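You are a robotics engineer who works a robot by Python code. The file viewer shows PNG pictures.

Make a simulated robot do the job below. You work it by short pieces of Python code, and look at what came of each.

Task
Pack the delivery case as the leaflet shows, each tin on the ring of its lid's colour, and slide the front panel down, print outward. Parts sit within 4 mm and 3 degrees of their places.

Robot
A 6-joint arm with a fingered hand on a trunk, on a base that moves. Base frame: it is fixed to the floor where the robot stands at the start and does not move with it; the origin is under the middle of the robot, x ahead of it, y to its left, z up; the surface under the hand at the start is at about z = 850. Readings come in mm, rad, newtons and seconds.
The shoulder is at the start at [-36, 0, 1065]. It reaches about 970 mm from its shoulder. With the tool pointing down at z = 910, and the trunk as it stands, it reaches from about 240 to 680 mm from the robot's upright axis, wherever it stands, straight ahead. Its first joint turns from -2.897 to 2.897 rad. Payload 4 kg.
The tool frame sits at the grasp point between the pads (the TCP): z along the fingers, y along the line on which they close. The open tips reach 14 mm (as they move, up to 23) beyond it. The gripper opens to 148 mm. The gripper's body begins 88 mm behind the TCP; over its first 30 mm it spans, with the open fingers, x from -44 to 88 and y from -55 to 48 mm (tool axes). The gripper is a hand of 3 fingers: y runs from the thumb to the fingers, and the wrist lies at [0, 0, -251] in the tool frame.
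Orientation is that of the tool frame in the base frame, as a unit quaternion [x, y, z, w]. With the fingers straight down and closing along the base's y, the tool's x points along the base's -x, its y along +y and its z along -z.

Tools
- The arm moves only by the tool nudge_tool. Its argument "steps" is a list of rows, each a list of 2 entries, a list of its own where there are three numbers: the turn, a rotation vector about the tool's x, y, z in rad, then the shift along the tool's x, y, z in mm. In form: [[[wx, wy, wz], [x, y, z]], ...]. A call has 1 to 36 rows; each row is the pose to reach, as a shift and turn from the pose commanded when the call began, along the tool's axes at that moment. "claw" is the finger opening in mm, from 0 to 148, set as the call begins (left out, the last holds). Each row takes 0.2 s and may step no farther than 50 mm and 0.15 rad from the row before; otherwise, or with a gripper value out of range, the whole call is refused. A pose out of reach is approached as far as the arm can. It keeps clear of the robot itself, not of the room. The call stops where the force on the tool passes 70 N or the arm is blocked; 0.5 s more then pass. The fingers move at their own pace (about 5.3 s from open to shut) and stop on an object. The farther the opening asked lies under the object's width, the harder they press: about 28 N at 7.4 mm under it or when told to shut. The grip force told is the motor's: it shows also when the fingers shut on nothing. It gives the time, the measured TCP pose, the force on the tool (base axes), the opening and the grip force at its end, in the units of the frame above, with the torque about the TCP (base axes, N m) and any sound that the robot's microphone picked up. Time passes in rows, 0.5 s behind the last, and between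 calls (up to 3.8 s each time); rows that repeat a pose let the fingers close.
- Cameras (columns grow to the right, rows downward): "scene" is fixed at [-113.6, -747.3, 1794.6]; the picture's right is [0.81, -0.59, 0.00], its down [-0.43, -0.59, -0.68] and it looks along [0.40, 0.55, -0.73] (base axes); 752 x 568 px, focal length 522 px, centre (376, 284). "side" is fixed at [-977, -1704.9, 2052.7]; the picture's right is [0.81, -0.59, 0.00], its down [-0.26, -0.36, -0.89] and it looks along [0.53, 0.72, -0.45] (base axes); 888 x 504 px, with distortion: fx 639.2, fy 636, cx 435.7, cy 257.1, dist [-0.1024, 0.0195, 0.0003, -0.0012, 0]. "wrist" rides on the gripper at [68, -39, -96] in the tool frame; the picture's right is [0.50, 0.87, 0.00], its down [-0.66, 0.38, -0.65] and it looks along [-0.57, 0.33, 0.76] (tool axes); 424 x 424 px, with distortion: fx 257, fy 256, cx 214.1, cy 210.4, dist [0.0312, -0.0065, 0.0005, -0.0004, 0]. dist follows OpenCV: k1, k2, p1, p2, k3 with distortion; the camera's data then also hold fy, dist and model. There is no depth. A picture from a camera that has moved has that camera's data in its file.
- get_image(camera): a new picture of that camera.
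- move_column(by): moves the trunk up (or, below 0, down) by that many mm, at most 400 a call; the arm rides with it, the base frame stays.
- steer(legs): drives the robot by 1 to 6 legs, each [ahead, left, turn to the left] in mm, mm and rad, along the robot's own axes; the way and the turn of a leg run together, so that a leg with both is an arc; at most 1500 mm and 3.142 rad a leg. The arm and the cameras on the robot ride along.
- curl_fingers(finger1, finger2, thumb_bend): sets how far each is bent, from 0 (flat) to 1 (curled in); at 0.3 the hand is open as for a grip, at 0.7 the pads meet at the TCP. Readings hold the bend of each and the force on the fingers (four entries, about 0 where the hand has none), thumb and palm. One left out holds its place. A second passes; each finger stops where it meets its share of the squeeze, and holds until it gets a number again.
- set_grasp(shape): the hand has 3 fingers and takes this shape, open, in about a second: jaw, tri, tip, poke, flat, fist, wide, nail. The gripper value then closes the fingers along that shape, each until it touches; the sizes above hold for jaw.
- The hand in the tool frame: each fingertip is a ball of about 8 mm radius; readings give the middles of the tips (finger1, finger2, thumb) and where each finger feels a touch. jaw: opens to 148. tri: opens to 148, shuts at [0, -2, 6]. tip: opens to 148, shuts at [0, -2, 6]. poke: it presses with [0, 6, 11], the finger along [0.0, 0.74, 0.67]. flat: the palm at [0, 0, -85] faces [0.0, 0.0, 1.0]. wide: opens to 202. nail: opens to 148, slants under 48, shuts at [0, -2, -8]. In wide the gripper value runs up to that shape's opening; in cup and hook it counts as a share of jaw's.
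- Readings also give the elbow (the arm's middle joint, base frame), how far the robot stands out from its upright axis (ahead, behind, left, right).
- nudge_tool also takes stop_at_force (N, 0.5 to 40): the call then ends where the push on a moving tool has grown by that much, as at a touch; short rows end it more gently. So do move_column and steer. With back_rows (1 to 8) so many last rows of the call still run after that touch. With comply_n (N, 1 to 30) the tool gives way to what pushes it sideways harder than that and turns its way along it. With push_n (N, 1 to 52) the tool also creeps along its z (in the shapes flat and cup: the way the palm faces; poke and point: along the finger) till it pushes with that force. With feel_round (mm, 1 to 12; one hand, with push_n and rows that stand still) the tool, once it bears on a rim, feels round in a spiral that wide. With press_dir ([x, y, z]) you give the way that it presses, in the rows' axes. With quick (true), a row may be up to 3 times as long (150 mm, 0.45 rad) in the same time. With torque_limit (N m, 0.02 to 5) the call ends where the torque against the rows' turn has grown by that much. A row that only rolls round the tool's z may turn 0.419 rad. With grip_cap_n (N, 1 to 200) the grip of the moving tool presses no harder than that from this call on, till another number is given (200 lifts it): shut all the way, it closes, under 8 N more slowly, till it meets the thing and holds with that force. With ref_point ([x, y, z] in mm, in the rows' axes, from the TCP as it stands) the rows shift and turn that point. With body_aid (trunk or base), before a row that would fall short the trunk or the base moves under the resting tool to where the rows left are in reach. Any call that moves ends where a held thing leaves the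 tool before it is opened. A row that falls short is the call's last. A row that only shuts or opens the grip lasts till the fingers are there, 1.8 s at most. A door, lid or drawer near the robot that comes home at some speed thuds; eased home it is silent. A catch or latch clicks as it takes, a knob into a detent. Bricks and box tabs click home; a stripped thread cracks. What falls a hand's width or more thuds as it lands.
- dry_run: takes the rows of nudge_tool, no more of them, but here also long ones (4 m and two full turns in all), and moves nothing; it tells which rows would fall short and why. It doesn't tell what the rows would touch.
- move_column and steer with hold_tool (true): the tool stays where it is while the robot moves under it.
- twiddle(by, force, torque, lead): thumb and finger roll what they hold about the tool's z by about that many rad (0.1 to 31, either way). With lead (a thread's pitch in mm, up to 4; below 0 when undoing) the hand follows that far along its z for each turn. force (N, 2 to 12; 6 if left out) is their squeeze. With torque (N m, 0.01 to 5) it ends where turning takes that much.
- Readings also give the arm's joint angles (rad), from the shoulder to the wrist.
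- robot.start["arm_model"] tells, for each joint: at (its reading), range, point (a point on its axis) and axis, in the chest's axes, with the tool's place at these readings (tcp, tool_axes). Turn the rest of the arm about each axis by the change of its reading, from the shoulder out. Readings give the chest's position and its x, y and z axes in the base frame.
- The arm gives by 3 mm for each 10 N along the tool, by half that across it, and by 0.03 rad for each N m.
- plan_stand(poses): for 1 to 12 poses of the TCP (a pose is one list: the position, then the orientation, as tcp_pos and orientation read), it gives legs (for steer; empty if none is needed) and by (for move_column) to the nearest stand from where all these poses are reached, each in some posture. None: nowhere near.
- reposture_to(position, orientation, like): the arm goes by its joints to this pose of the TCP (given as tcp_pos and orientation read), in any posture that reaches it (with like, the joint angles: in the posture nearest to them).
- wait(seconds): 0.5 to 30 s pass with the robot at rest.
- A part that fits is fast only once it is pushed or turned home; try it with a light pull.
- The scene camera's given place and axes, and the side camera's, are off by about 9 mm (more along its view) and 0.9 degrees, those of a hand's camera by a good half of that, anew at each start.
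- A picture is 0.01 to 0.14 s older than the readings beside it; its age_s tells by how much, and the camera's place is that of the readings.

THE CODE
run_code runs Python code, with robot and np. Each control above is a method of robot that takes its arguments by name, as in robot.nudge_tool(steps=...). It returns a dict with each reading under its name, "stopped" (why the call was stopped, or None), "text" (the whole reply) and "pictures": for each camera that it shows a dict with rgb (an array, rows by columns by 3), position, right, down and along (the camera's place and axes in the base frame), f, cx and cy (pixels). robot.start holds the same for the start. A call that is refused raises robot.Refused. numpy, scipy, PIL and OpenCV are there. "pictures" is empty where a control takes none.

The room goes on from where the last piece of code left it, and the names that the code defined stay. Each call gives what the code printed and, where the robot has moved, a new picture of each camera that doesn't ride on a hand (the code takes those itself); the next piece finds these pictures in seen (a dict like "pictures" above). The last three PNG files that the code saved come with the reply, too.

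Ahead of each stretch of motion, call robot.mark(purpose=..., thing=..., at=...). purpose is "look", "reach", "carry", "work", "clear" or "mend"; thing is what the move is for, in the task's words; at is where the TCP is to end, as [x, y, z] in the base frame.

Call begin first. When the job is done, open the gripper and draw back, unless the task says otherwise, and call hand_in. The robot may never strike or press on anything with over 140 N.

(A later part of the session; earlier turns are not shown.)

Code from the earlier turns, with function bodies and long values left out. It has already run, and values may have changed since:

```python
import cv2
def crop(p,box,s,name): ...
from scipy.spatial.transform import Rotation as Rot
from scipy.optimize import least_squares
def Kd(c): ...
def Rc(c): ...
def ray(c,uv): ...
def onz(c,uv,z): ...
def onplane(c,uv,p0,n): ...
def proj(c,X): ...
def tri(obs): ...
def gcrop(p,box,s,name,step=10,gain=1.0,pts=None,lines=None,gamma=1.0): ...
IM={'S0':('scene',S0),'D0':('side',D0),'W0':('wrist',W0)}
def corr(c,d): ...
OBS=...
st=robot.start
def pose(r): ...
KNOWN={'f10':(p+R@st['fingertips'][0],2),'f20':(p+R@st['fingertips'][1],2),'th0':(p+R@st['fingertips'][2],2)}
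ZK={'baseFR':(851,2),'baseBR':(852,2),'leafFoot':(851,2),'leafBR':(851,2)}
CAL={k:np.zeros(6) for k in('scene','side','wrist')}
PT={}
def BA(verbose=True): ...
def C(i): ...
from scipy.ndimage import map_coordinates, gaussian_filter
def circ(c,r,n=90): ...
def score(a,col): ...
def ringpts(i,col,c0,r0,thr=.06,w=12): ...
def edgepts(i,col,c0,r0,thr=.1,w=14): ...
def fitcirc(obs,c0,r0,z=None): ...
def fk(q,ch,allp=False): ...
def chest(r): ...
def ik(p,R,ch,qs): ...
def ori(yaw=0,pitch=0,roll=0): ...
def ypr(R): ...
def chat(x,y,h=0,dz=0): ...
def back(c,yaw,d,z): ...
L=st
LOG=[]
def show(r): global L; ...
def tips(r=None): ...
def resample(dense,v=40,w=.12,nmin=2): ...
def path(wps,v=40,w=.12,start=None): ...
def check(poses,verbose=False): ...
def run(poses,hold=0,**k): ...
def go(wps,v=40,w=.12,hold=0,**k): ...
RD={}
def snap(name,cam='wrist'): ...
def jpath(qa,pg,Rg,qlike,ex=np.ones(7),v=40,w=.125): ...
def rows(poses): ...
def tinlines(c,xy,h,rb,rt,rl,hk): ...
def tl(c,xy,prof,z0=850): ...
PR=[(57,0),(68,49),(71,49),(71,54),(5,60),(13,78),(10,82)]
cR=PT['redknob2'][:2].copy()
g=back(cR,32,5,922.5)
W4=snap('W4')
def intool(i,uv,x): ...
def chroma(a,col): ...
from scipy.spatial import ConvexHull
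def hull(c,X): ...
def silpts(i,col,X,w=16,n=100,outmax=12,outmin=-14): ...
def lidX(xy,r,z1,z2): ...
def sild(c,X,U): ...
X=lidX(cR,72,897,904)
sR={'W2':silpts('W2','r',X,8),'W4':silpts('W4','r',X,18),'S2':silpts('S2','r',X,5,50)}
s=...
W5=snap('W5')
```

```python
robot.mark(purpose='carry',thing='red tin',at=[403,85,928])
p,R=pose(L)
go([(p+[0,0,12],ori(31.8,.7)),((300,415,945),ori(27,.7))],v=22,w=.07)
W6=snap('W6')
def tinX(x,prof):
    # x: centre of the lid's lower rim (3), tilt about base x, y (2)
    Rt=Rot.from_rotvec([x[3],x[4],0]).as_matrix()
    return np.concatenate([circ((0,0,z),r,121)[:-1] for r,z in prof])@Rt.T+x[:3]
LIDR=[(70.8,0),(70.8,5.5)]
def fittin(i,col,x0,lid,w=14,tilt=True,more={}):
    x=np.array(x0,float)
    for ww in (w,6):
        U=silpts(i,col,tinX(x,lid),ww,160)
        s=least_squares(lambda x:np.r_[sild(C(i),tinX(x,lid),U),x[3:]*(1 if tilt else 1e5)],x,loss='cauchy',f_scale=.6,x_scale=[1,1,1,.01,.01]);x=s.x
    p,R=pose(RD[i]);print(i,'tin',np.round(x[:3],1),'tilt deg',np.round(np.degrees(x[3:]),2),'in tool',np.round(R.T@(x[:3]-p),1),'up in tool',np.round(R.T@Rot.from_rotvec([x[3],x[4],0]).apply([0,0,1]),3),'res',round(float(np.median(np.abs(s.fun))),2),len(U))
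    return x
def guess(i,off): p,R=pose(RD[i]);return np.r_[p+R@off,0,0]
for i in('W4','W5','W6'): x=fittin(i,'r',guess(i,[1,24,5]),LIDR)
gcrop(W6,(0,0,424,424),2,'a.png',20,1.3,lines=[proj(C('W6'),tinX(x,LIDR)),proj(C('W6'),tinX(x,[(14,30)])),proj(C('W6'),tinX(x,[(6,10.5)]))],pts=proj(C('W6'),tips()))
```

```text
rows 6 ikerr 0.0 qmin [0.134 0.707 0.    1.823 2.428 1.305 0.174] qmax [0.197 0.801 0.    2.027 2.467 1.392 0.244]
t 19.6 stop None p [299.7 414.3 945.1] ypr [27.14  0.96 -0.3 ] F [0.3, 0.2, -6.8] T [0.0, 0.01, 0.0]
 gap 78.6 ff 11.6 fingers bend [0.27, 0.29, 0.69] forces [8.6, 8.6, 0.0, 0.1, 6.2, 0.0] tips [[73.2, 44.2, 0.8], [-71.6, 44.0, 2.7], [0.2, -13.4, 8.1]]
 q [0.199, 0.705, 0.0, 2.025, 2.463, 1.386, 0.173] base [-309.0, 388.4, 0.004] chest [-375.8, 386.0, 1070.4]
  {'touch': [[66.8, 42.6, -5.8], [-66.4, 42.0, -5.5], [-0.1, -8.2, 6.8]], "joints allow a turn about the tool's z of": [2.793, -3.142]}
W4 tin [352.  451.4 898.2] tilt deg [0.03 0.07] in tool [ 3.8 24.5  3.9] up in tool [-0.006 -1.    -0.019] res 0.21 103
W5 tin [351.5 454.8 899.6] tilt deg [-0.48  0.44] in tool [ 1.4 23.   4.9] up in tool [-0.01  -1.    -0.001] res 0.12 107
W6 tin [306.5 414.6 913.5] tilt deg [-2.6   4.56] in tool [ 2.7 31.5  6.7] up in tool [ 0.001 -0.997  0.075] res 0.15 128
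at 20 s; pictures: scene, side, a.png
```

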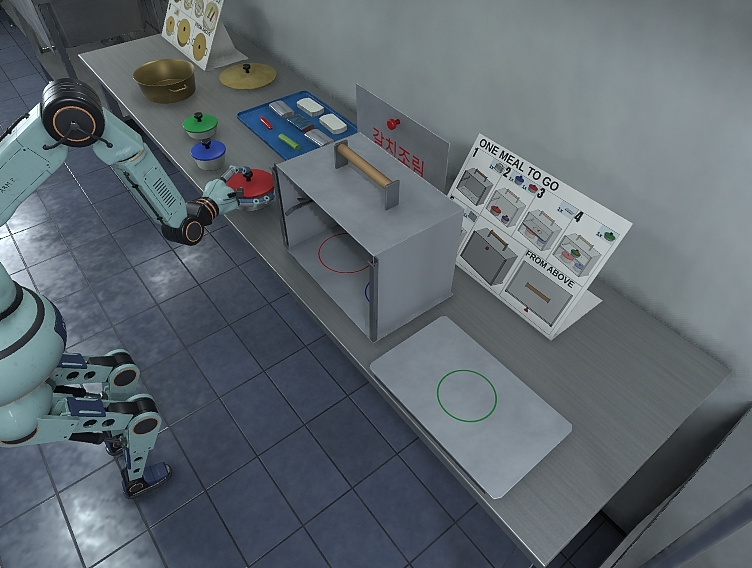

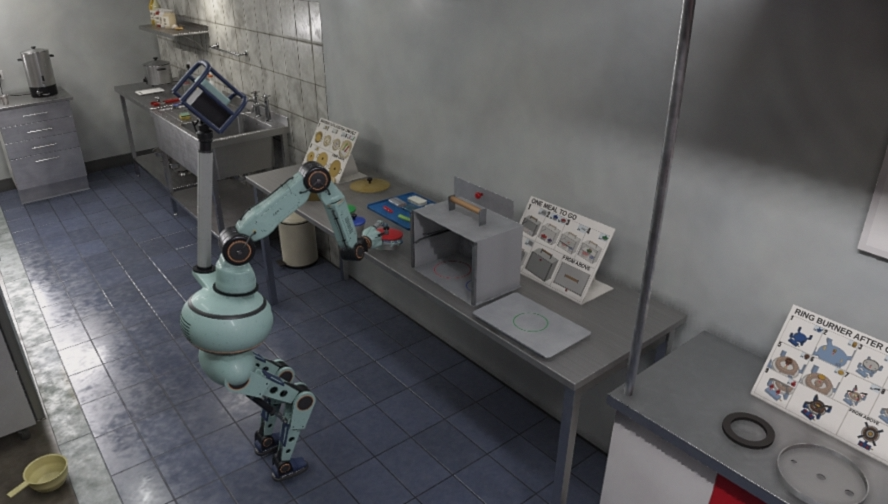

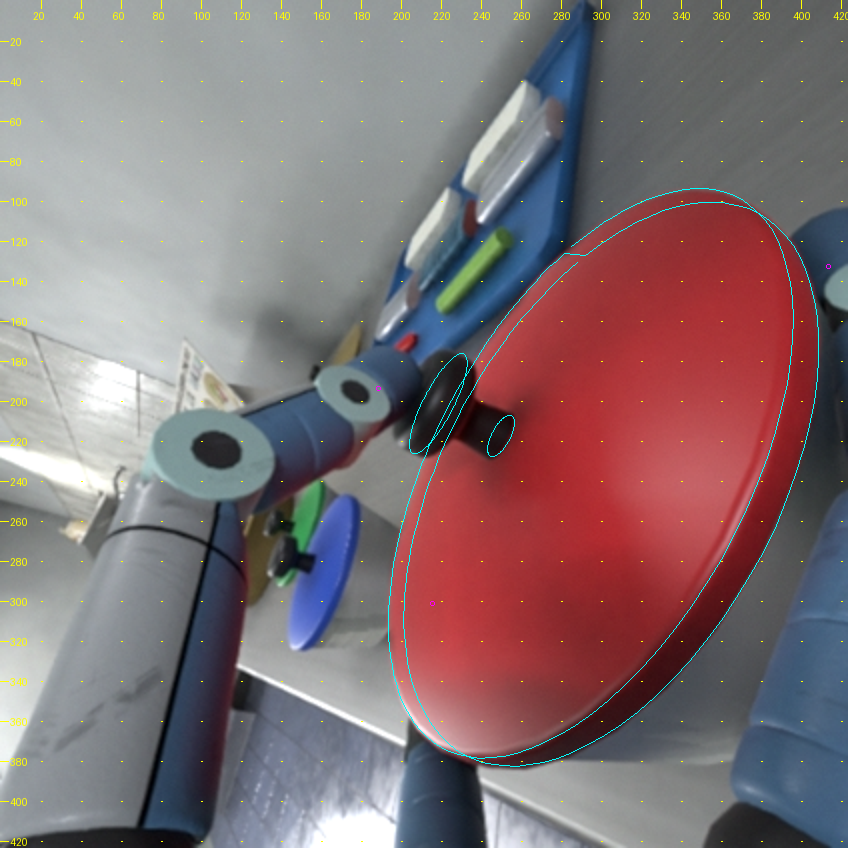

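```python
go([((290,405,945),ori(26,-2))],v=10,w=.04,grip_cap_n=30)
show(robot.curl_fingers(finger1=0.5,finger2=0.5))
W7=snap('W7');x=fittin('W7','r',guess('W7',[2,31,6]),LIDR)
gcrop(W7,(0,0,424,424),2,'a.png',20,1.3,lines=[proj(C('W7'),tinX(x,LIDR))],pts=proj(C('W7'),tips()))
```

```text
rows 4 ikerr 0.0 qmin [0.201 0.71  0.    2.028 2.465 1.4   0.148] qmax [0.213 0.731 0.    2.047 2.48  1.474 0.168]
t 20.7 stop None p [291.8 403.3 942.7] ypr [25.9  -1.89  0.04] F [-0.1, -0.1, -5.7] T [0.02, 0.07, -0.02]
 gap 78.0 ff 12.6 fingers bend [0.27, 0.28, 0.7] forces [9.0, 8.9, 0.0, 0.0, 6.6, 0.0] tips [[74.4, 44.8, 1.7], [-71.6, 44.0, 2.7], [0.7, -11.9, 7.7]]
 q [0.213, 0.731, 0.0, 2.046, 2.48, 1.473, 0.148] base [-309.1, 388.4, 0.004] chest [-375.9, 386.0, 1070.4]
  {'touch': [[66.8, 42.7, -5.8], [-66.3, 41.7, -4.9], [0.4, -6.0, 6.6]], "joints allow a turn about the tool's z of": [2.793, -3.142]}
t 21.6 stop None p [291.9 403.5 942.6] ypr [25.94 -1.96  0.08] F [0.7, 0.8, -5.4] T [-0.02, 0.04, 0.0]
 gap 75.6 ff 10.8 fingers bend [0.26, 0.27, 0.7] forces [8.8, 7.8, 0.0, 0.0, 5.1, 0.0] tips [[73.6, 45.3, 1.5], [-72.6, 44.2, 0.4], [0.3, -6.3, 7.3]]
 q [0.213, 0.733, 0.0, 2.046, 2.48, 1.473, 0.148] base [-309.1, 388.4, 0.004] chest [-375.9, 386.0, 1070.4]
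  {'mean force': [0.29, 0.27, -6.16], 'touch': [[68.0, 44.2, -5.8], [-67.3, 43.4, -5.6], [-0.2, -1.3, 5.8]]}
W7 tin [293.8 406.4 905.9] tilt deg [-3.16  5.9 ] in tool [-1.8 36.8  1.7] up in tool [-0.006 -0.989  0.15 ] res 0.17 124
at 22 s; pictures: scene, side, a.png
```

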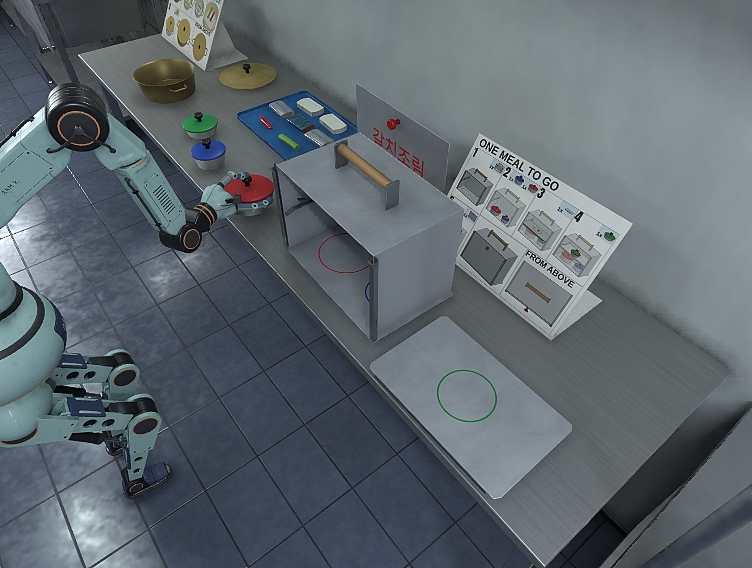

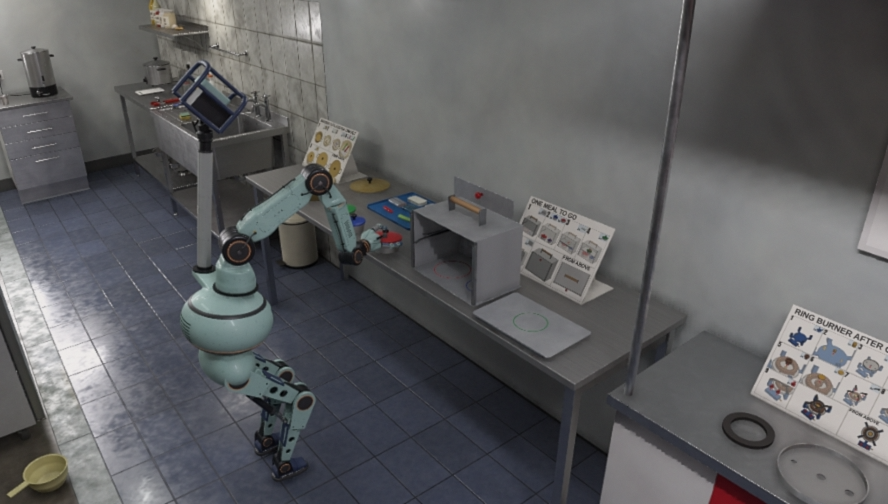

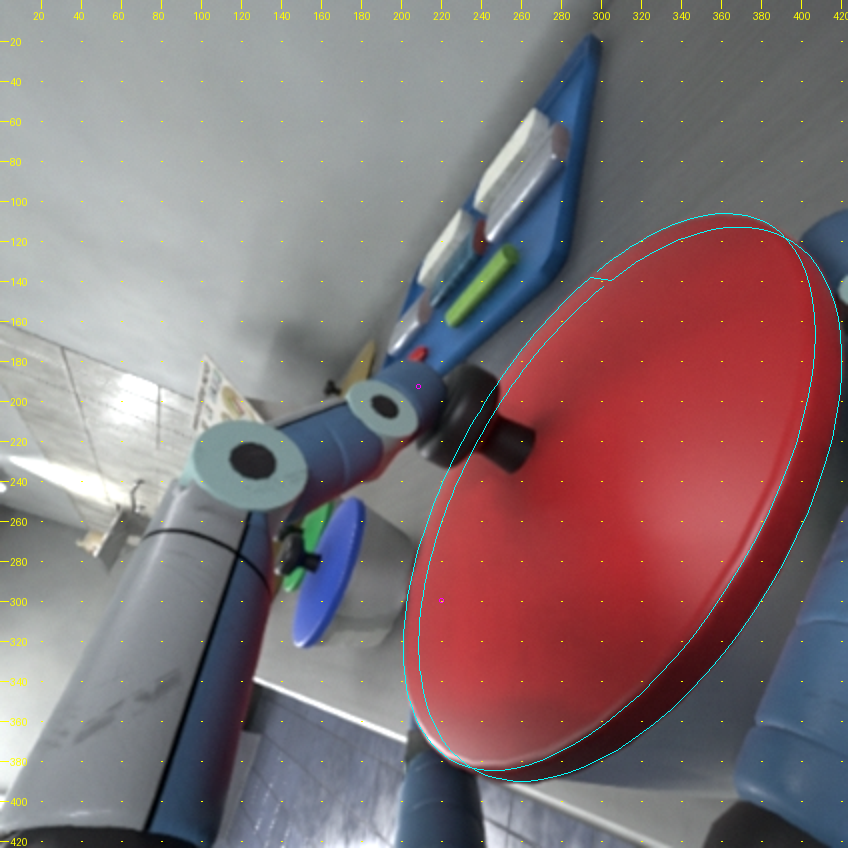

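```python
go([((280,392,955),ori(24,-4)),((255,325,960),ori(18,-6))],v=22,w=.06)
W8=snap('W8');x=fittin('W8','r',np.r_[guess('W8',[0,36,2])[:3],0,.05],LIDR)
gcrop(W8,(0,0,424,424),2,'a.png',20,1.3,lines=[proj(C('W8'),tinX(x,LIDR))],pts=proj(C('W8'),tips()))
```

```text
rows 7 ikerr 0.0 qmin [0.217 0.717 0.    2.053 2.488 1.49  0.114] qmax [0.351 0.731 0.    2.147 2.511 1.624 0.145]
t 23.4 stop None p [253.  324.8 962. ] ypr [18.08 -6.18  0.18] F [0.6, 0.2, -6.3] T [0.0, 0.03, 0.01]
 gap 75.6 ff 10.3 fingers bend [0.26, 0.27, 0.7] forces [8.6, 7.7, 0.1, 0.0, 5.2, 0.0] tips [[73.6, 46.0, 0.7], [-74.0, 45.2, 0.6], [0.3, -6.3, 7.3]]
 q [0.349, 0.716, 0.0, 2.157, 2.498, 1.628, 0.115] base [-309.1, 388.4, 0.004] chest [-375.9, 385.9, 1070.4]
  {'touch': [[67.7, 43.8, -7.3], [-66.8, 44.2, -5.2], [-0.3, 0.7, 6.0]], "joints allow a turn about the tool's z of": [2.793, -2.967]}
W8 tin [260.4 328.9 924.2] tilt deg [-0.97  2.63] in tool [-1.5 38.5  4.2] up in tool [-0.005 -0.988  0.156] res 0.12 126
at 23 s; pictures: scene, side, a.png
```

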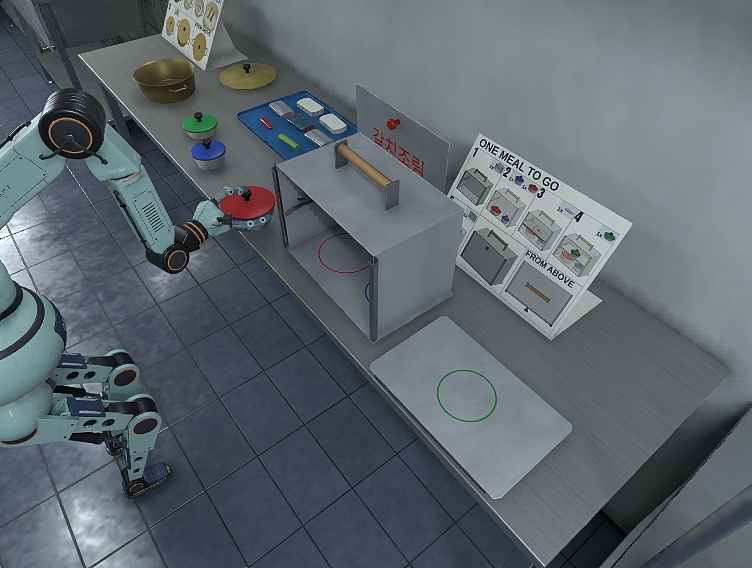

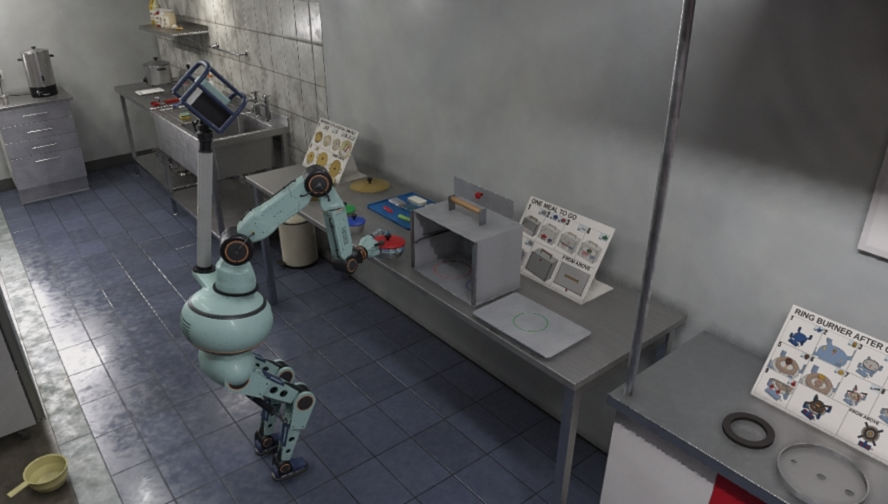

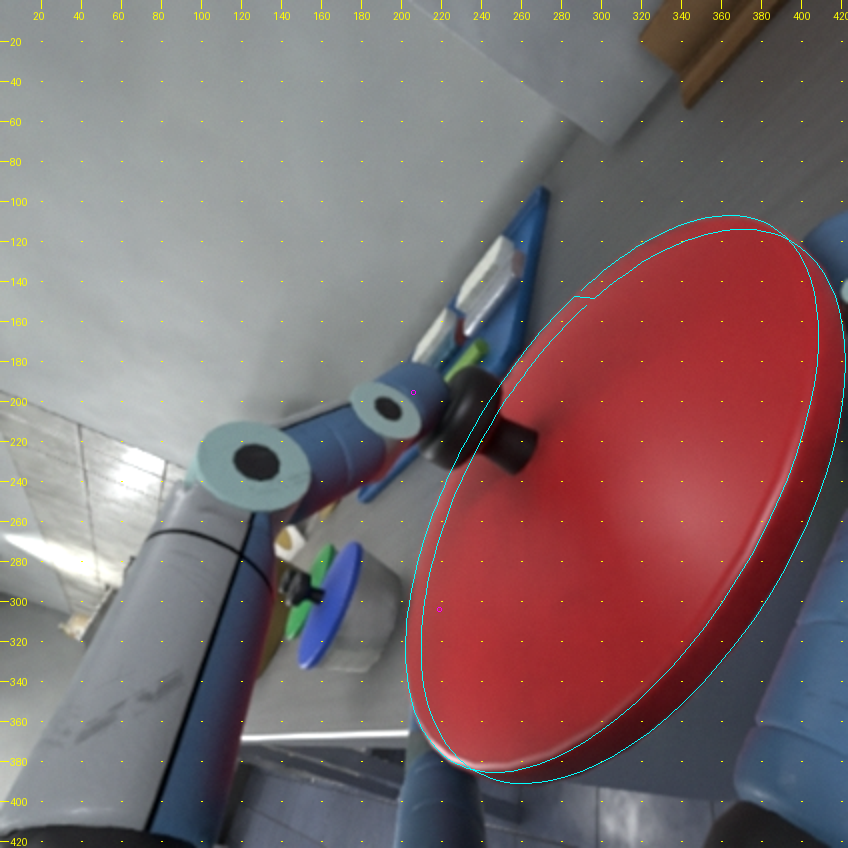

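```python
_p,_R=pose(RD['W2']);_c=IM['W2'][1]
a30=np.radians(30);MR=np.array([[.5,.8660,0],[-.6554,.3784,-.6534],[-.5659,.3267,.757]]);u_,s_,v_=np.linalg.svd(MR);MR=u_@v_;MP=np.array([68.4,-39.3,-95.8])
def tpose(i):
    c=IM[i][1];R=Rc(c).T@MR;return c['position']-R@MP,R
for i in['W0','W1','W2','W3','W4','W5','W6','W7','W8']:
    a,b=tpose(i);c,d=pose(RD[i]);print(i,np.round(d.T@(a-c),1),np.round(np.degrees(Rot.from_matrix(d.T@b).as_rotvec()),2))
def fittin(i,col,x0,lid,w=14,tilt=True):
    x=np.array(x0,float)
    for ww in (w,6):
        U=silpts(i,col,tinX(x,lid),ww,160)
        s=least_squares(lambda x:np.r_[sild(C(i),tinX(x,lid),U),x[3:]*(1 if tilt else 1e5)],x,loss='cauchy',f_scale=.6,x_scale=[1,1,1,.01,.01]);x=s.x
    p,R=tpose(i);print(i,'tin',np.round(x[:3],1),'tilt deg',np.round(np.degrees(x[3:]),2),'in tool',np.round(R.T@(x[:3]-p),1),'up in tool',np.round(R.T@Rot.from_rotvec([x[3],x[4],0]).apply([0,0,1]),3),'res',round(float(np.median(np.abs(s.fun))),2),len(U))
    return x
for i in('W7','W8'): fittin(i,'r',np.r_[guess(i,[0,36,2])[:3],0,.05],LIDR)
wp=[((203,250,958),ori(12,-7)),((188,185,958),ori(8,-7.5)),((205,115,958),ori(4,-8)),((255,84,958),ori(2,-8))]
ps=path(wp,v=26,w=.06)
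print([round(float(np.linalg.norm((a+b@[-1.5,38,3])[:2]-[281,190]))) for a,b in ps])
go(wp,v=26,w=.06)
W9=snap('W9');x=fittin('W9','r',np.r_[guess('W9',[0,37,2])[:3],0,.02],LIDR)
gcrop(W9,(0,0,424,424),3,'a.png',20,1.4,lines=[proj(C('W9'),tinX(x,LIDR)),proj(C('W9'),circ((409,84,854),73.3))])
```

```text
W0 [0.9 0.1 0.1] [ 0.05 -0.02  0.01]
W1 [0.5 0.9 0.8] [-0.03  0.07 -0.01]
W2 [-0.8 -0.8 -2.1] [0.07 0.03 0.19]
W3 [-0.9 -0.8 -2.2] [0.08 0.02 0.14]
W4 [ 0.4  0.8 -1.2] [0.09 0.04 0.  ]
W5 [ 0.2 -0.9 -1.4] [ 0.09 -0.08 -0.04]
W6 [1.3 1.1 0.6] [-0.06  0.08 -0.01]
W7 [-2.7 -0.5 -1.9] [ 0.06 -0.05 -0.13]
W8 [-2.4  0.5  1. ] [ 0.06 -0.03  0.01]
W7 tin [293.6 406.4 906. ] tilt deg [-3.24  5.84] in tool [ 0.8 37.2  3.3] up in tool [-0.005 -0.988  0.151] res 0.15 106
W8 tin [260.4 328.9 924.2] tilt deg [-0.97  2.63] in tool [ 0.9 38.1  3.2] up in tool [-0.005 -0.988  0.157] res 0.12 126
[135, 126, 113, 102, 93, 87, 85, 86, 89, 96, 102, 104, 105, 106]
rows 14 ikerr 0.0 qmin [0.367 0.718 0.    1.862 2.372 1.554 0.078] qmax [0.732 0.848 0.    2.234 2.489 1.745 0.277]
t 26.7 stop None p [256.4  85.2 958.8] ypr [ 1.78 -7.86 -0.07] F [0.1, 0.0, -6.0] T [0.03, 0.06, 0.04]
 gap 75.5 ff 10.1 fingers bend [0.26, 0.27, 0.7] forces [8.6, 7.7, 0.0, 0.0, 5.0, 0.0] tips [[73.6, 46.0, 0.7], [-74.0, 45.2, 0.6], [0.7, -4.6, 6.5]]
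 q [0.696, 0.845, 0.0, 1.868, 2.456, 1.552, 0.272] base [-309.1, 388.4, 0.004] chest [-375.9, 385.8, 1070.4]
  {'touch': [[68.1, 44.2, -7.0], [-66.8, 43.4, -5.1], [0.2, -0.1, 6.2]], "joints allow a turn about the tool's z of": [2.618, -3.142]}
W9 tin [262.   85.3 919.8] tilt deg [-0.56  1.25] in tool [ 0.8 38.1  3. ] up in tool [-0.006 -0.987  0.158] res 0.14 127
at 27 s; pictures: scene, side, a.png
```

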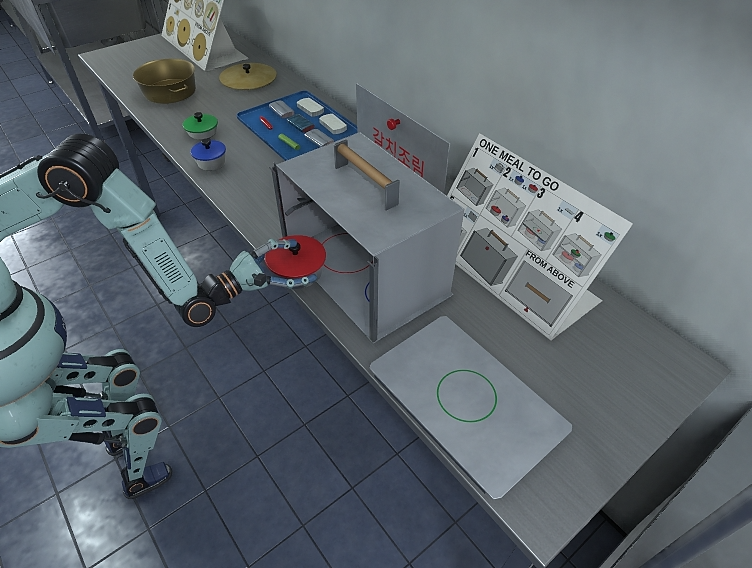

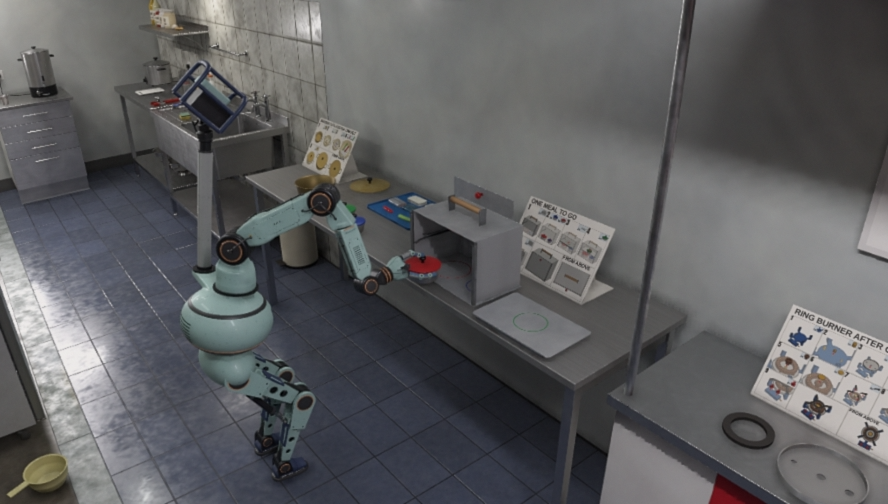

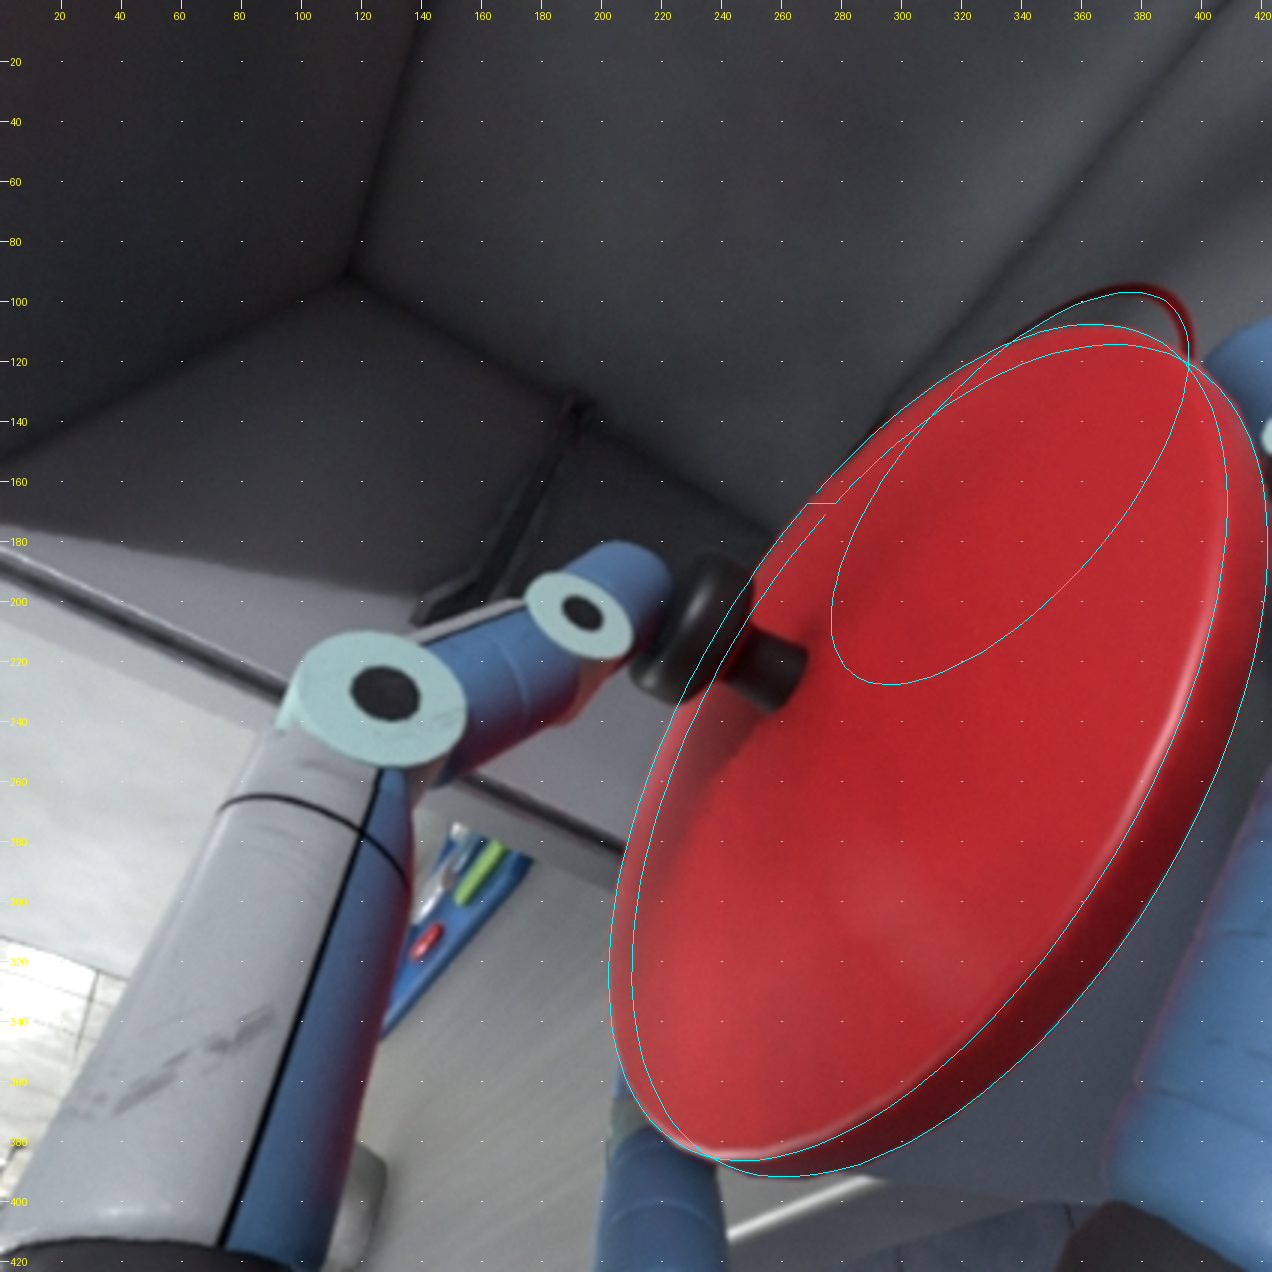

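```python
IM['S9']=('scene',seen['scene']);IM['D9']=('side',seen['side'])
for i in['W0','W1','W2','W3','W4','W5','W6','W7','W8','W9']:
    a,b=tpose(i);c,d=pose(RD[i]);e,f=fk(np.array(RD[i]['joint angles']),chest(RD[i]))
    print(i,'cam-fk',np.round(a-e,1),'tcp-fk',np.round(c-e,1),np.round(np.degrees(Rot.from_matrix(b@f.T).as_rotvec()),2),np.round(np.degrees(Rot.from_matrix(d@f.T).as_rotvec()),2))
gcrop(W9,(100,70,290,260),6,'a.png',10,1.8,gamma=.7)
gcrop(W9,(320,70,424,150),10,'b.png',10,1.5,gamma=.7)
xs=x.copy();U=silpts('S9','r',tinX(xs,LIDR),5,80)
gcrop(seen['scene'],(230,200,390,310),7,'c.png',10,1.3,lines=[proj(C('S9'),tinX(xs,LIDR))],pts=U)
```

```text
W0 cam-fk [-0.1  1.1 -0.4] tcp-fk [ 0.7  1.  -0.3] [-0.05 -0.   -0.04] [-0.    0.02 -0.03]
W1 cam-fk [-1.7 -0.7 -0.4] tcp-fk [-1.2 -1.6  0.3] [0.03 0.09 0.03] [0.   0.02 0.02]
W2 cam-fk [-1.9 -0.9  0.2] tcp-fk [ 0.4 -1.2 -0.7] [ 0.05  0.17 -0.07] [-0.15  0.19 -0.03]
W3 cam-fk [-2.1 -1.   0.3] tcp-fk [ 0.3 -1.3 -0.6] [ 0.01  0.15 -0.06] [-0.15  0.19 -0.03]
W4 cam-fk [-1.4 -1.7  0.2] tcp-fk [-0.5 -0.7  1. ] [0.01 0.05 0.04] [-0.04  0.13  0.08]
W5 cam-fk [-2.  -1.   0.3] tcp-fk [-1.  -0.1 -0.6] [-0.04  0.01 -0.  ] [-0.06  0.11 -0.08]
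W6 cam-fk [ 1.3 -0.2 -1.3] tcp-fk [ 0.2  0.7 -0.3] [-0.09  0.05  0.02] [-0.05 -0.    0.1 ]
W7 cam-fk [-0.9  0.2 -0.6] tcp-fk [ 2.  -1.4 -1. ] [-0.03 -0.18  0.  ] [ 0.07 -0.07 -0.05]
W8 cam-fk [0.6 0.7 0. ] tcp-fk [ 0.4 -1.9  0.4] [ 0.01 -0.19  0.07] [-0.01 -0.14  0.04]
W9 cam-fk [-1.   0.7 -0.7] tcp-fk [ 1.6 -0.1  1. ] [-0.02 -0.01  0.01] [ 0.07 -0.05 -0.09]
at 27 s; pictures: a.png, b.png, c.png
```

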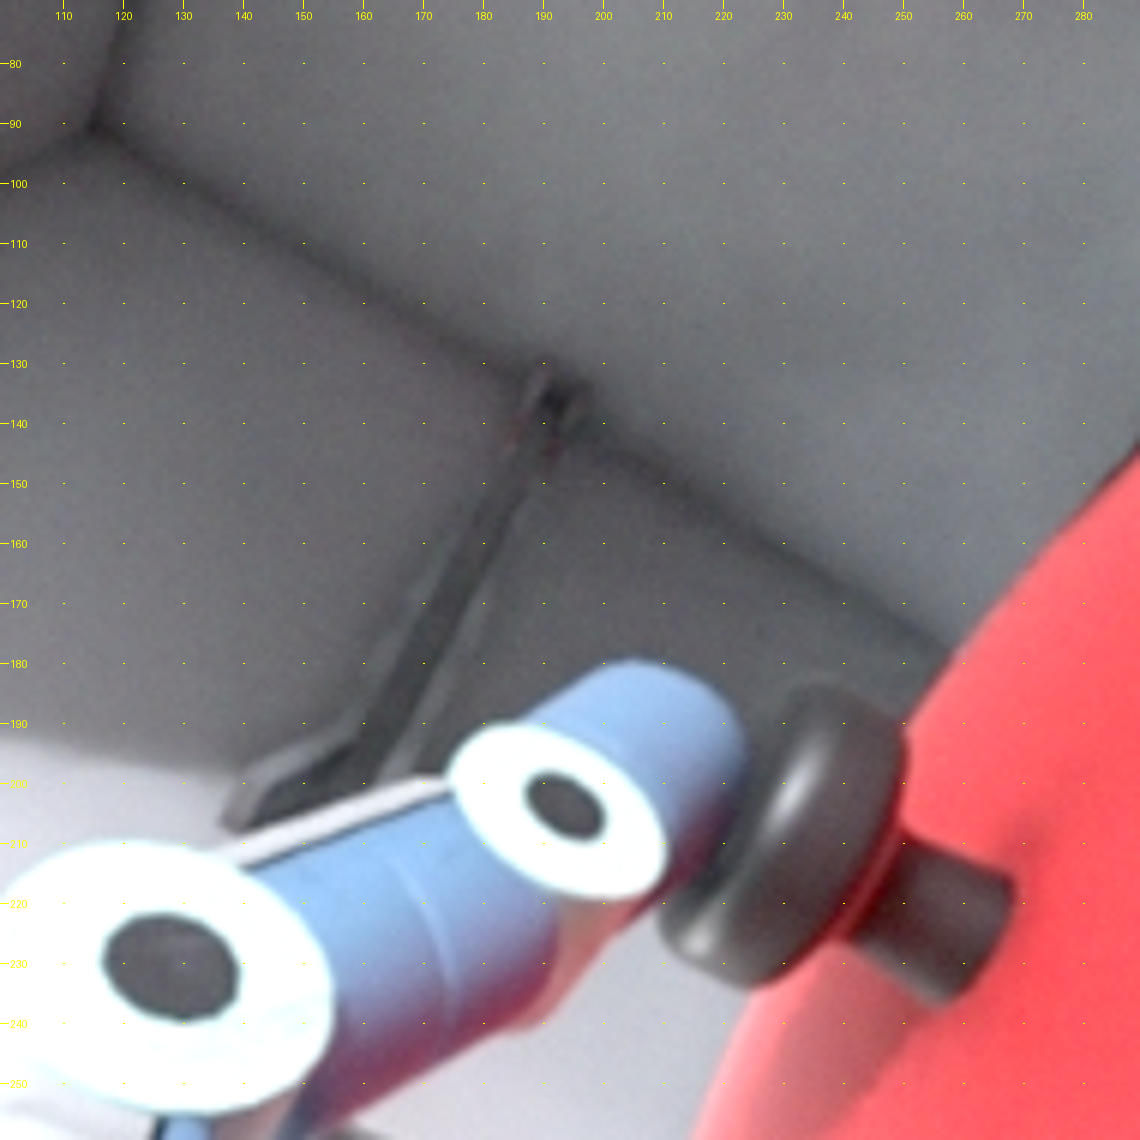

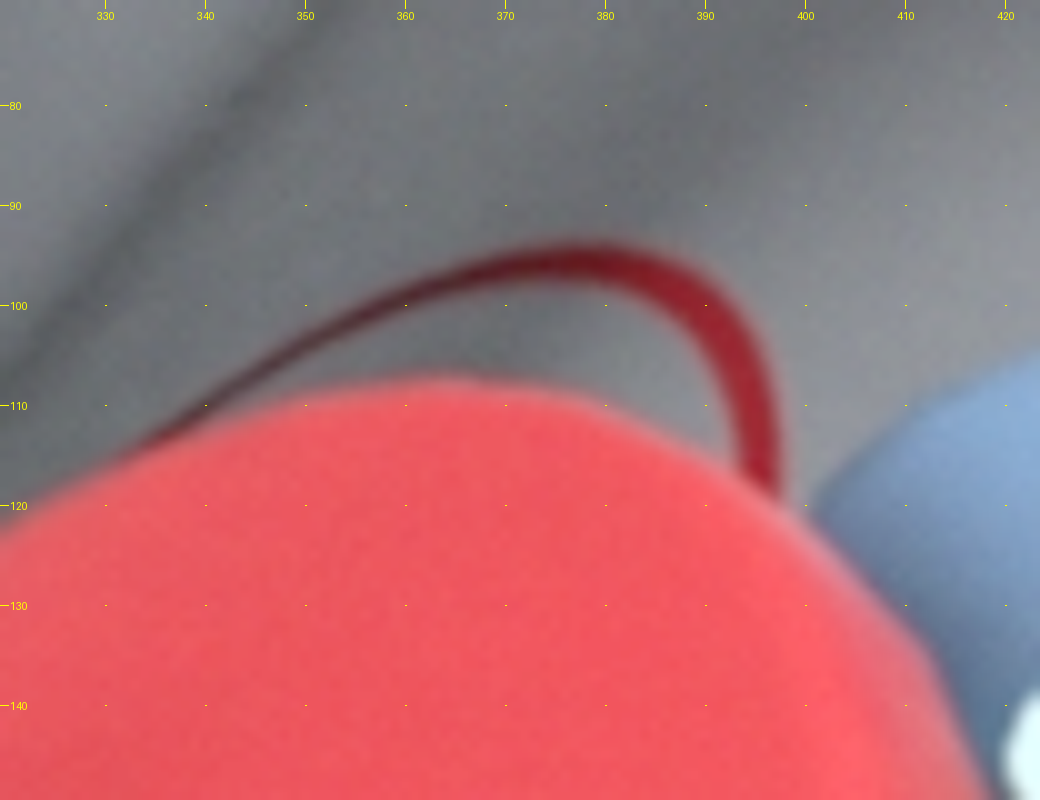

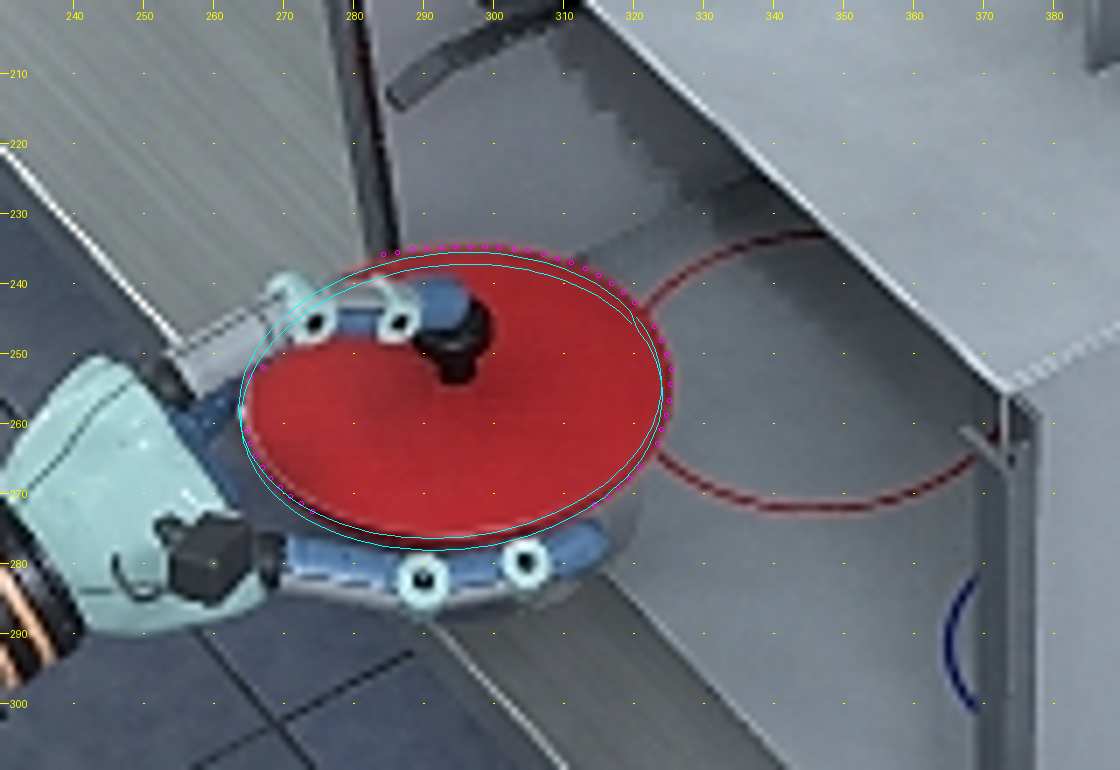

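```python
V={};STEP={};FAC={}
def var(n,x,step=None,force=False):
    if n not in V or force:
        V[n]=np.array(x,float).ravel();STEP[n]=np.full(len(V[n]),.02) if step is None else np.array(step,float)
S6=[1e-4]*3+[.02]*3
def solve(it=8,only=None):
    global COV,IDX
    names=[n for n in V if only is None or n in only];IDX={};k=0
    for n in names: IDX[n]=slice(k,k+len(V[n]));k+=len(V[n])
    for _ in range(it):
        H=np.zeros((k,k));g_=np.zeros(k);cost=0
        for fn,(vs,f,rob) in FAC.items():
            if not any(n in IDX for n in vs): continue
            a=[V[n] for n in vs];r=np.atleast_1d(f(*a));w=1/np.sqrt(1+(r/2)**2) if rob else np.ones(len(r));J=[];ii=[]
            for j,n in enumerate(vs):
                if n not in IDX: continue
                for m in range(len(V[n])):
                    b=list(a);b[j]=a[j].copy();b[j][m]+=STEP[n][m];J.append((f(*b)-r)/STEP[n][m]*w);ii.append(IDX[n].start+m)
            J=np.array(J);H[np.ix_(ii,ii)]+=J@J.T;g_[ii]+=J@(r*w);cost+=((r*w)**2).sum()
        sc=np.concatenate([STEP[n] for n in names]);H+=np.diag(1e-7/sc**2)
        d=-np.linalg.solve(H,g_)
        for n in names: V[n]=V[n]+d[IDX[n]]
        if np.abs(d/sc).max()<1: break
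    COV=np.linalg.inv(H);print('cost',round(cost,1))
def pr(*ns):
    for n in ns: print(n,np.round(V[n],4 if n.startswith('cal') else 2).tolist(),'+-',np.round(np.sqrt(np.diag(COV)[IDX[n]]),4 if n.startswith('cal') else 2).tolist() if n in IDX else '')
def prior(n,x,s,tag=''):
    x=np.array(x,float);s=np.array(s,float);FAC['prior'+tag,n]=([n],lambda v:(v-x)/s,False)
for k,(a,b) in {'scene':(.009,6),'side':(.009,6),'wrist':(.005,3)}.items():
    var('cal_'+k,CAL[k],S6);prior('cal_'+k,np.zeros(6),[a]*3+[b,b,b*1.5])
TP={}
def avgpose(r,i=None):
    c,d=pose(r);e,f=fk(np.array(r['joint angles']),chest(r));Ps=[c,e];Rs=[d,f]
    if i: a,b=tpose(i);Ps.append(a);Rs.append(b)
    return np.mean(Ps,0),Rot.from_matrix(Rs).mean().as_matrix()
def reg(i):
    TP[i]=avgpose(RD[i],i);var('T'+i,np.zeros(6),S6);prior('T'+i,np.zeros(6),[.001]*3+[.7]*3)
def rv(v): return cv2.Rodrigues(np.array(v,float))[0]
def tool(i,d=None):
    d=V['T'+i] if d is None else d;p,R=TP[i];return p+d[3:],rv(d[:3])@R
_RC={}
def camf(i,cal,d=None):
    k,c=IM[i]
    if k=='wrist': p,R=tool(i,d);Rn=MR@R.T;pn=p+R@MP
    else:
        if k not in _RC: _RC[k]=Rc(c)
        Rn=_RC[k];pn=c['position']
    o=dict(c);o['R']=rv(cal[:3])@Rn;o['right'],o['down'],o['along']=o['R'];o['position']=pn+Rn.T@cal[3:];return o
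_Rc0=Rc
def Rc(c): return c['R'] if 'R' in c else _Rc0(c)
def cv_(i): k=IM[i][0];return ['cal_'+k]+(['T'+i] if k=='wrist' else [])
def C(i): return camf(i,*[V[n] for n in cv_(i)])
def camfac(name,i,vs,f):
    cs=cv_(i);al=cs+[v for v in vs if v not in cs];ix=[al.index(v) for v in vs]
    FAC[name,i]=(al,lambda *a:f(camf(i,*a[:len(cs)]),*[a[j] for j in ix]),True)
def obs(n,i,uv,s=.5):
    uv=np.array(uv,float);camfac(n,i,[n],lambda c,X:(proj(c,X)-uv)/s)
def snap(name,cam='wrist'):
    c=robot.get_image(camera=cam)['pictures'][cam];IM[name]=(cam,c);RD[name]=LOG[-1]
    if cam=='wrist': reg(name)
    return c
for i in IM:
    if IM[i][0]=='wrist': reg(i)
OBS['blueknob']['W4']=(117.3,295.5);OBS['greenknob']['W4']=(124.6,262)
for n,o in OBS.items():
    if n in KNOWN: continue
    var(n,PT[n])
    for i,uv in o.items(): obs(n,i,uv,.9 if n.startswith(('white','blueknob','greenknob','redknob2')) and i in('W2','W4') else .5)
    if n in ZK: prior(n,[0,0,ZK[n][0]],[1e6,1e6,ZK[n][1]])
def tipobs(k,w,i,uv):
    t=np.array(RD[w]['fingertips'][k]);uv=np.array(uv)
    def f(c,d):
        p,R=tool(w,d);X=p+R@t;return (proj(c,X)-uv)/np.hypot(.5,c['f']/np.linalg.norm(X-c['position']))
    camfac('tip%d'%k,i,['T'+w],f)
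for n in KNOWN:
    for i,uv in OBS[n].items(): tipobs({'f1':0,'f2':1,'th':2}[n[:2]],'W'+n[2],i,uv)
S5=[.02]*3+[2e-4]*2
var('lid_r',[70.8,5.5]);var('lid_b',[52,5.5]);var('lid_g',[55,5.5])
for k in 'rbg': prior('lid_'+k,V['lid_'+k],[5,1])
def lidp(d): return [(d[0],0),(d[0],d[1])]
def tinobs(n,col,i,w=None):
    sc=IM[i][0]!='wrist';X=tinX(V[n],lidp(V['lid_'+col]));per=ConvexHull(proj(C(i),X)).area
    U=silpts(i,col,X,w or (7 if sc else 9),int(min(120,per/2.5)))
    if len(U)<8: print('few',n,i);return
    s=.4*np.sqrt(max(1,len(U)/12));camfac(n,i,[n,'lid_'+col],lambda c,x,d:sild(c,tinX(x,lidp(d)),U)/s);return U
def newtin(n,x,flat=True):
    var(n,np.r_[x,0,0][:5],S5,True);prior(n,V[n]*[1,1,1,0,0],[100,100,100]+[.0005 if flat else .3]*2)
newtin('R0',[398,395,898]);newtin('R1',[352,452.5,898]);newtin('B0',[289,667,893]);newtin('G0',[339,855,878]);newtin('R9',xs,False)
var('floor',[853]);prior('floor',[853],[2])
var('ring_r',[409,84,73.3]);var('ring_b',[414,-88,55])
def ringobs(n,i,U,zv='floor'):
    s=.3*np.sqrt(max(1,len(U)/8));camfac(n,i,[n,zv],lambda c,x,z:sild(c,circ((x[0],x[1],z[0]),x[2],181)[:-1],U)/s)
for i in('S0','W0'): ringobs('ring_r',i,ringpts(i,'r',(409,85,853),73.3))
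ringobs('ring_r','W9',np.array([(338,111.2),(346,106.2),(355,101.3),(365,97.5),(376,95.7),(386,97.7),(392.5,103.5),(395,110),(395.6,116)]))
for i in('S0','W0'):
    U=ringpts(i,'b',(414,-88,853),55);print(len(U));ringobs('ring_b',i,U)
for rep in range(2):
    for n,col,ims in [('R0','r',['W0','W1']),('R1','r',['W2','W4','S2']),('B0','b',['S1','D1','W1','W2','W4']),('G0','g',['S1','D1','W1']),('R9','r',['W9','S9'])]:
        for i in ims: tinobs(n,col,i)
    solve()
pr('cal_scene','cal_side','cal_wrist','R0','R1','R9','B0','G0','lid_r','lid_b','lid_g','ring_r','ring_b','floor','blueknob','greenknob','redknob2','TW9','TW4','TW2','TW0','TW1')
```

```text
23
21
cost 173.3
cost 189.9
cal_scene [0.0071, -0.0058, 0.0061, 3.711, 0.1149, 9.2475] +- [0.0014, 0.0014, 0.0016, 1.8987, 2.0519, 2.6517]
cal_side [0.0041, 0.0025, -0.0044, 3.9311, -1.9063, -10.685] +- [0.0017, 0.0015, 0.002, 3.9248, 4.536, 5.2356]
cal_wrist [0.0017, 0.0032, 0.0017, -1.175, -4.1707, 0.5011] +- [0.0014, 0.0012, 0.0013, 0.5936, 0.722, 1.3132]
R0 [397.13, 394.57, 897.15, -0.0, 0.0] +- [1.07, 1.07, 1.27, 0.0, 0.0]
R1 [352.98, 454.05, 898.28, 0.0, 0.0] +- [0.78, 1.15, 0.93, 0.0, 0.0]
R9 [264.33, 86.49, 919.24, -0.01, 0.03] +- [0.91, 1.1, 0.94, 0.0, 0.0]
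B0 [289.99, 667.17, 891.65, -0.0, -0.0] +- [0.73, 1.17, 0.95, 0.0, 0.0]
G0 [338.92, 852.11, 879.31, -0.0, 0.0] +- [1.16, 1.55, 1.36, 0.0, 0.0]
lid_r [71.39, 5.8] +- [0.22, 0.23]
lid_b [51.13, 6.1] +- [0.26, 0.3]
lid_g [54.86, 4.75] +- [0.44, 0.75]
ring_r [408.16, 83.53, 73.12] +- [1.07, 1.03, 0.29]
ring_b [411.74, -87.03, 54.39] +- [1.34, 1.72, 1.31]
floor [855.98] +- [1.01]
blueknob [289.73, 666.47, 927.09] +- [0.88, 1.46, 1.13]
greenknob [338.28, 851.59, 913.82] +- [1.39, 2.1, 1.57]
redknob2 [352.17, 453.06, 933.07] +- [2.09, 2.99, 1.51]
TW9 [0.0, 0.0, 0.0, 0.38, 0.21, -0.83] +- [0.0, 0.0, 0.0, 0.58, 0.55, 0.55]
TW4 [-0.0, -0.0, 0.0, 0.22, 0.12, 0.32] +- [0.0, 0.0, 0.0, 0.55, 0.51, 0.46]
TW2 [-0.0, -0.0, -0.0, -0.12, -0.05, 0.02] +- [0.0, 0.0, 0.0, 0.47, 0.5, 0.46]
TW0 [-0.0, 0.0, -0.0, -0.62, 0.05, -0.1] +- [0.0, 0.0, 0.0, 0.53, 0.57, 0.56]
TW1 [-0.0, -0.0, -0.0, 0.05, -0.25, 0.13] +- [0.0, 0.0, 0.0, 0.64, 0.61, 0.65]
at 27 s; pictures: none, as the robot has not moved
```

```python
def cur():
    for i in reversed(list(TP)):
        if RD[i] is LOG[-1]: return tool(i)
    return avgpose(L)
def rows(poses):
    p,R=cur();out=[];last=np.zeros(3)
    for a,b in poses:
        v=Rot.from_matrix(R.T@b).as_rotvec();n=np.linalg.norm(v)
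        if n>1e-6:
            v2=v*(n-2*np.pi)/n
            if np.linalg.norm(v2-last)<np.linalg.norm(v-last): v=v2
        last=v;out.append([v.tolist(),(R.T@(np.array(a)-p)).tolist()])
    return out
def go(wps,v=40,w=.12,hold=0,**k):
    ps=path(wps,v,w,cur());assert check(ps)<1.5;return run(ps,hold,**k)
def tintarget(n,i,rim,dyaw=0):
    p,R=tool(i);x=V[n];Q=rv([0,0,np.radians(dyaw)])@rv([x[3],x[4],0]).T
    return np.array(rim)-Q@(x[:3]-p),Q@R
tp_,tR=tintarget('R9','W9',[*V['ring_r'][:2],856+48.3+5]);print(tp_,ypr(tR))
go([(tp_+[-45,0,4],tR),(tp_,tR)],v=26,w=.06)
W10=snap('W10');snap('S10','scene');snap('D10','side')
def heldfit(n,col,k,off,tilt=(0,0),scene=True):
    p,R=tool('W'+k);newtin(n,np.r_[p+R@off,tilt],False)
    for w in(14,7):
        tinobs(n,col,'W'+k,w)
        if scene: tinobs(n,col,'S'+k)
        solve(only=[n,'TW'+k])
    x=V[n];p,R=tool('W'+k);print(n,np.round(x[:3],1),'tilt',np.round(np.degrees(x[3:]),2),'in tool',np.round(R.T@(x[:3]-p),1))
heldfit('R10','r','10',[1,38,3.5])
gcrop(W10,(0,0,424,424),2,'a.png',20,1.4,lines=[proj(C('W10'),tinX(V['R10'],lidp(V['lid_r']))),proj(C('W10'),circ((*V['ring_r'][:2],856),73.1))])
gcrop(IM['S10'][1],(280,190,390,290),9,'b.png',10,1.3,lines=[proj(C('S10'),tinX(V['R10'],lidp(V['lid_r']))),proj(C('S10'),tinX(V['R10'],[(58.5,-48.3)]))])
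```

```text
[398.202  82.471 946.877] [ 1.816 -9.338  0.261]
rows 8 ikerr 0.0 qmin [0.545 0.855 0.    1.36  2.468 1.272 0.279] qmax [0.684 1.037 0.    1.843 2.575 1.54  0.395]
t 28.9 stop None p [398.2  81.6 948.9] ypr [ 2.   -9.12  0.13] F [-0.1, 0.3, -6.8] T [0.03, 0.06, 0.01]
 gap 75.5 ff 10.4 fingers bend [0.26, 0.27, 0.7] forces [8.6, 7.6, 0.0, 0.0, 4.9, 0.1] tips [[73.6, 46.0, 0.7], [-74.0, 45.2, 0.6], [0.7, -4.6, 6.5]]
 q [0.546, 1.03, 0.0, 1.363, 2.569, 1.267, 0.396] base [-309.1, 388.4, 0.004] chest [-375.8, 385.8, 1070.4]
  {'touch': [[67.7, 44.2, -6.4], [-67.6, 43.4, -5.6], [-0.1, -0.1, 5.7]], "joints allow a turn about the tool's z of": [2.618, -3.316]}
cost 24.0
cost 32.9
R10 [409.2  83.5 910.6] tilt [-0.25  0.5 ] in tool [-1.  39.3  3.7]
at 29 s; pictures: scene, side, a.png, b.png
```

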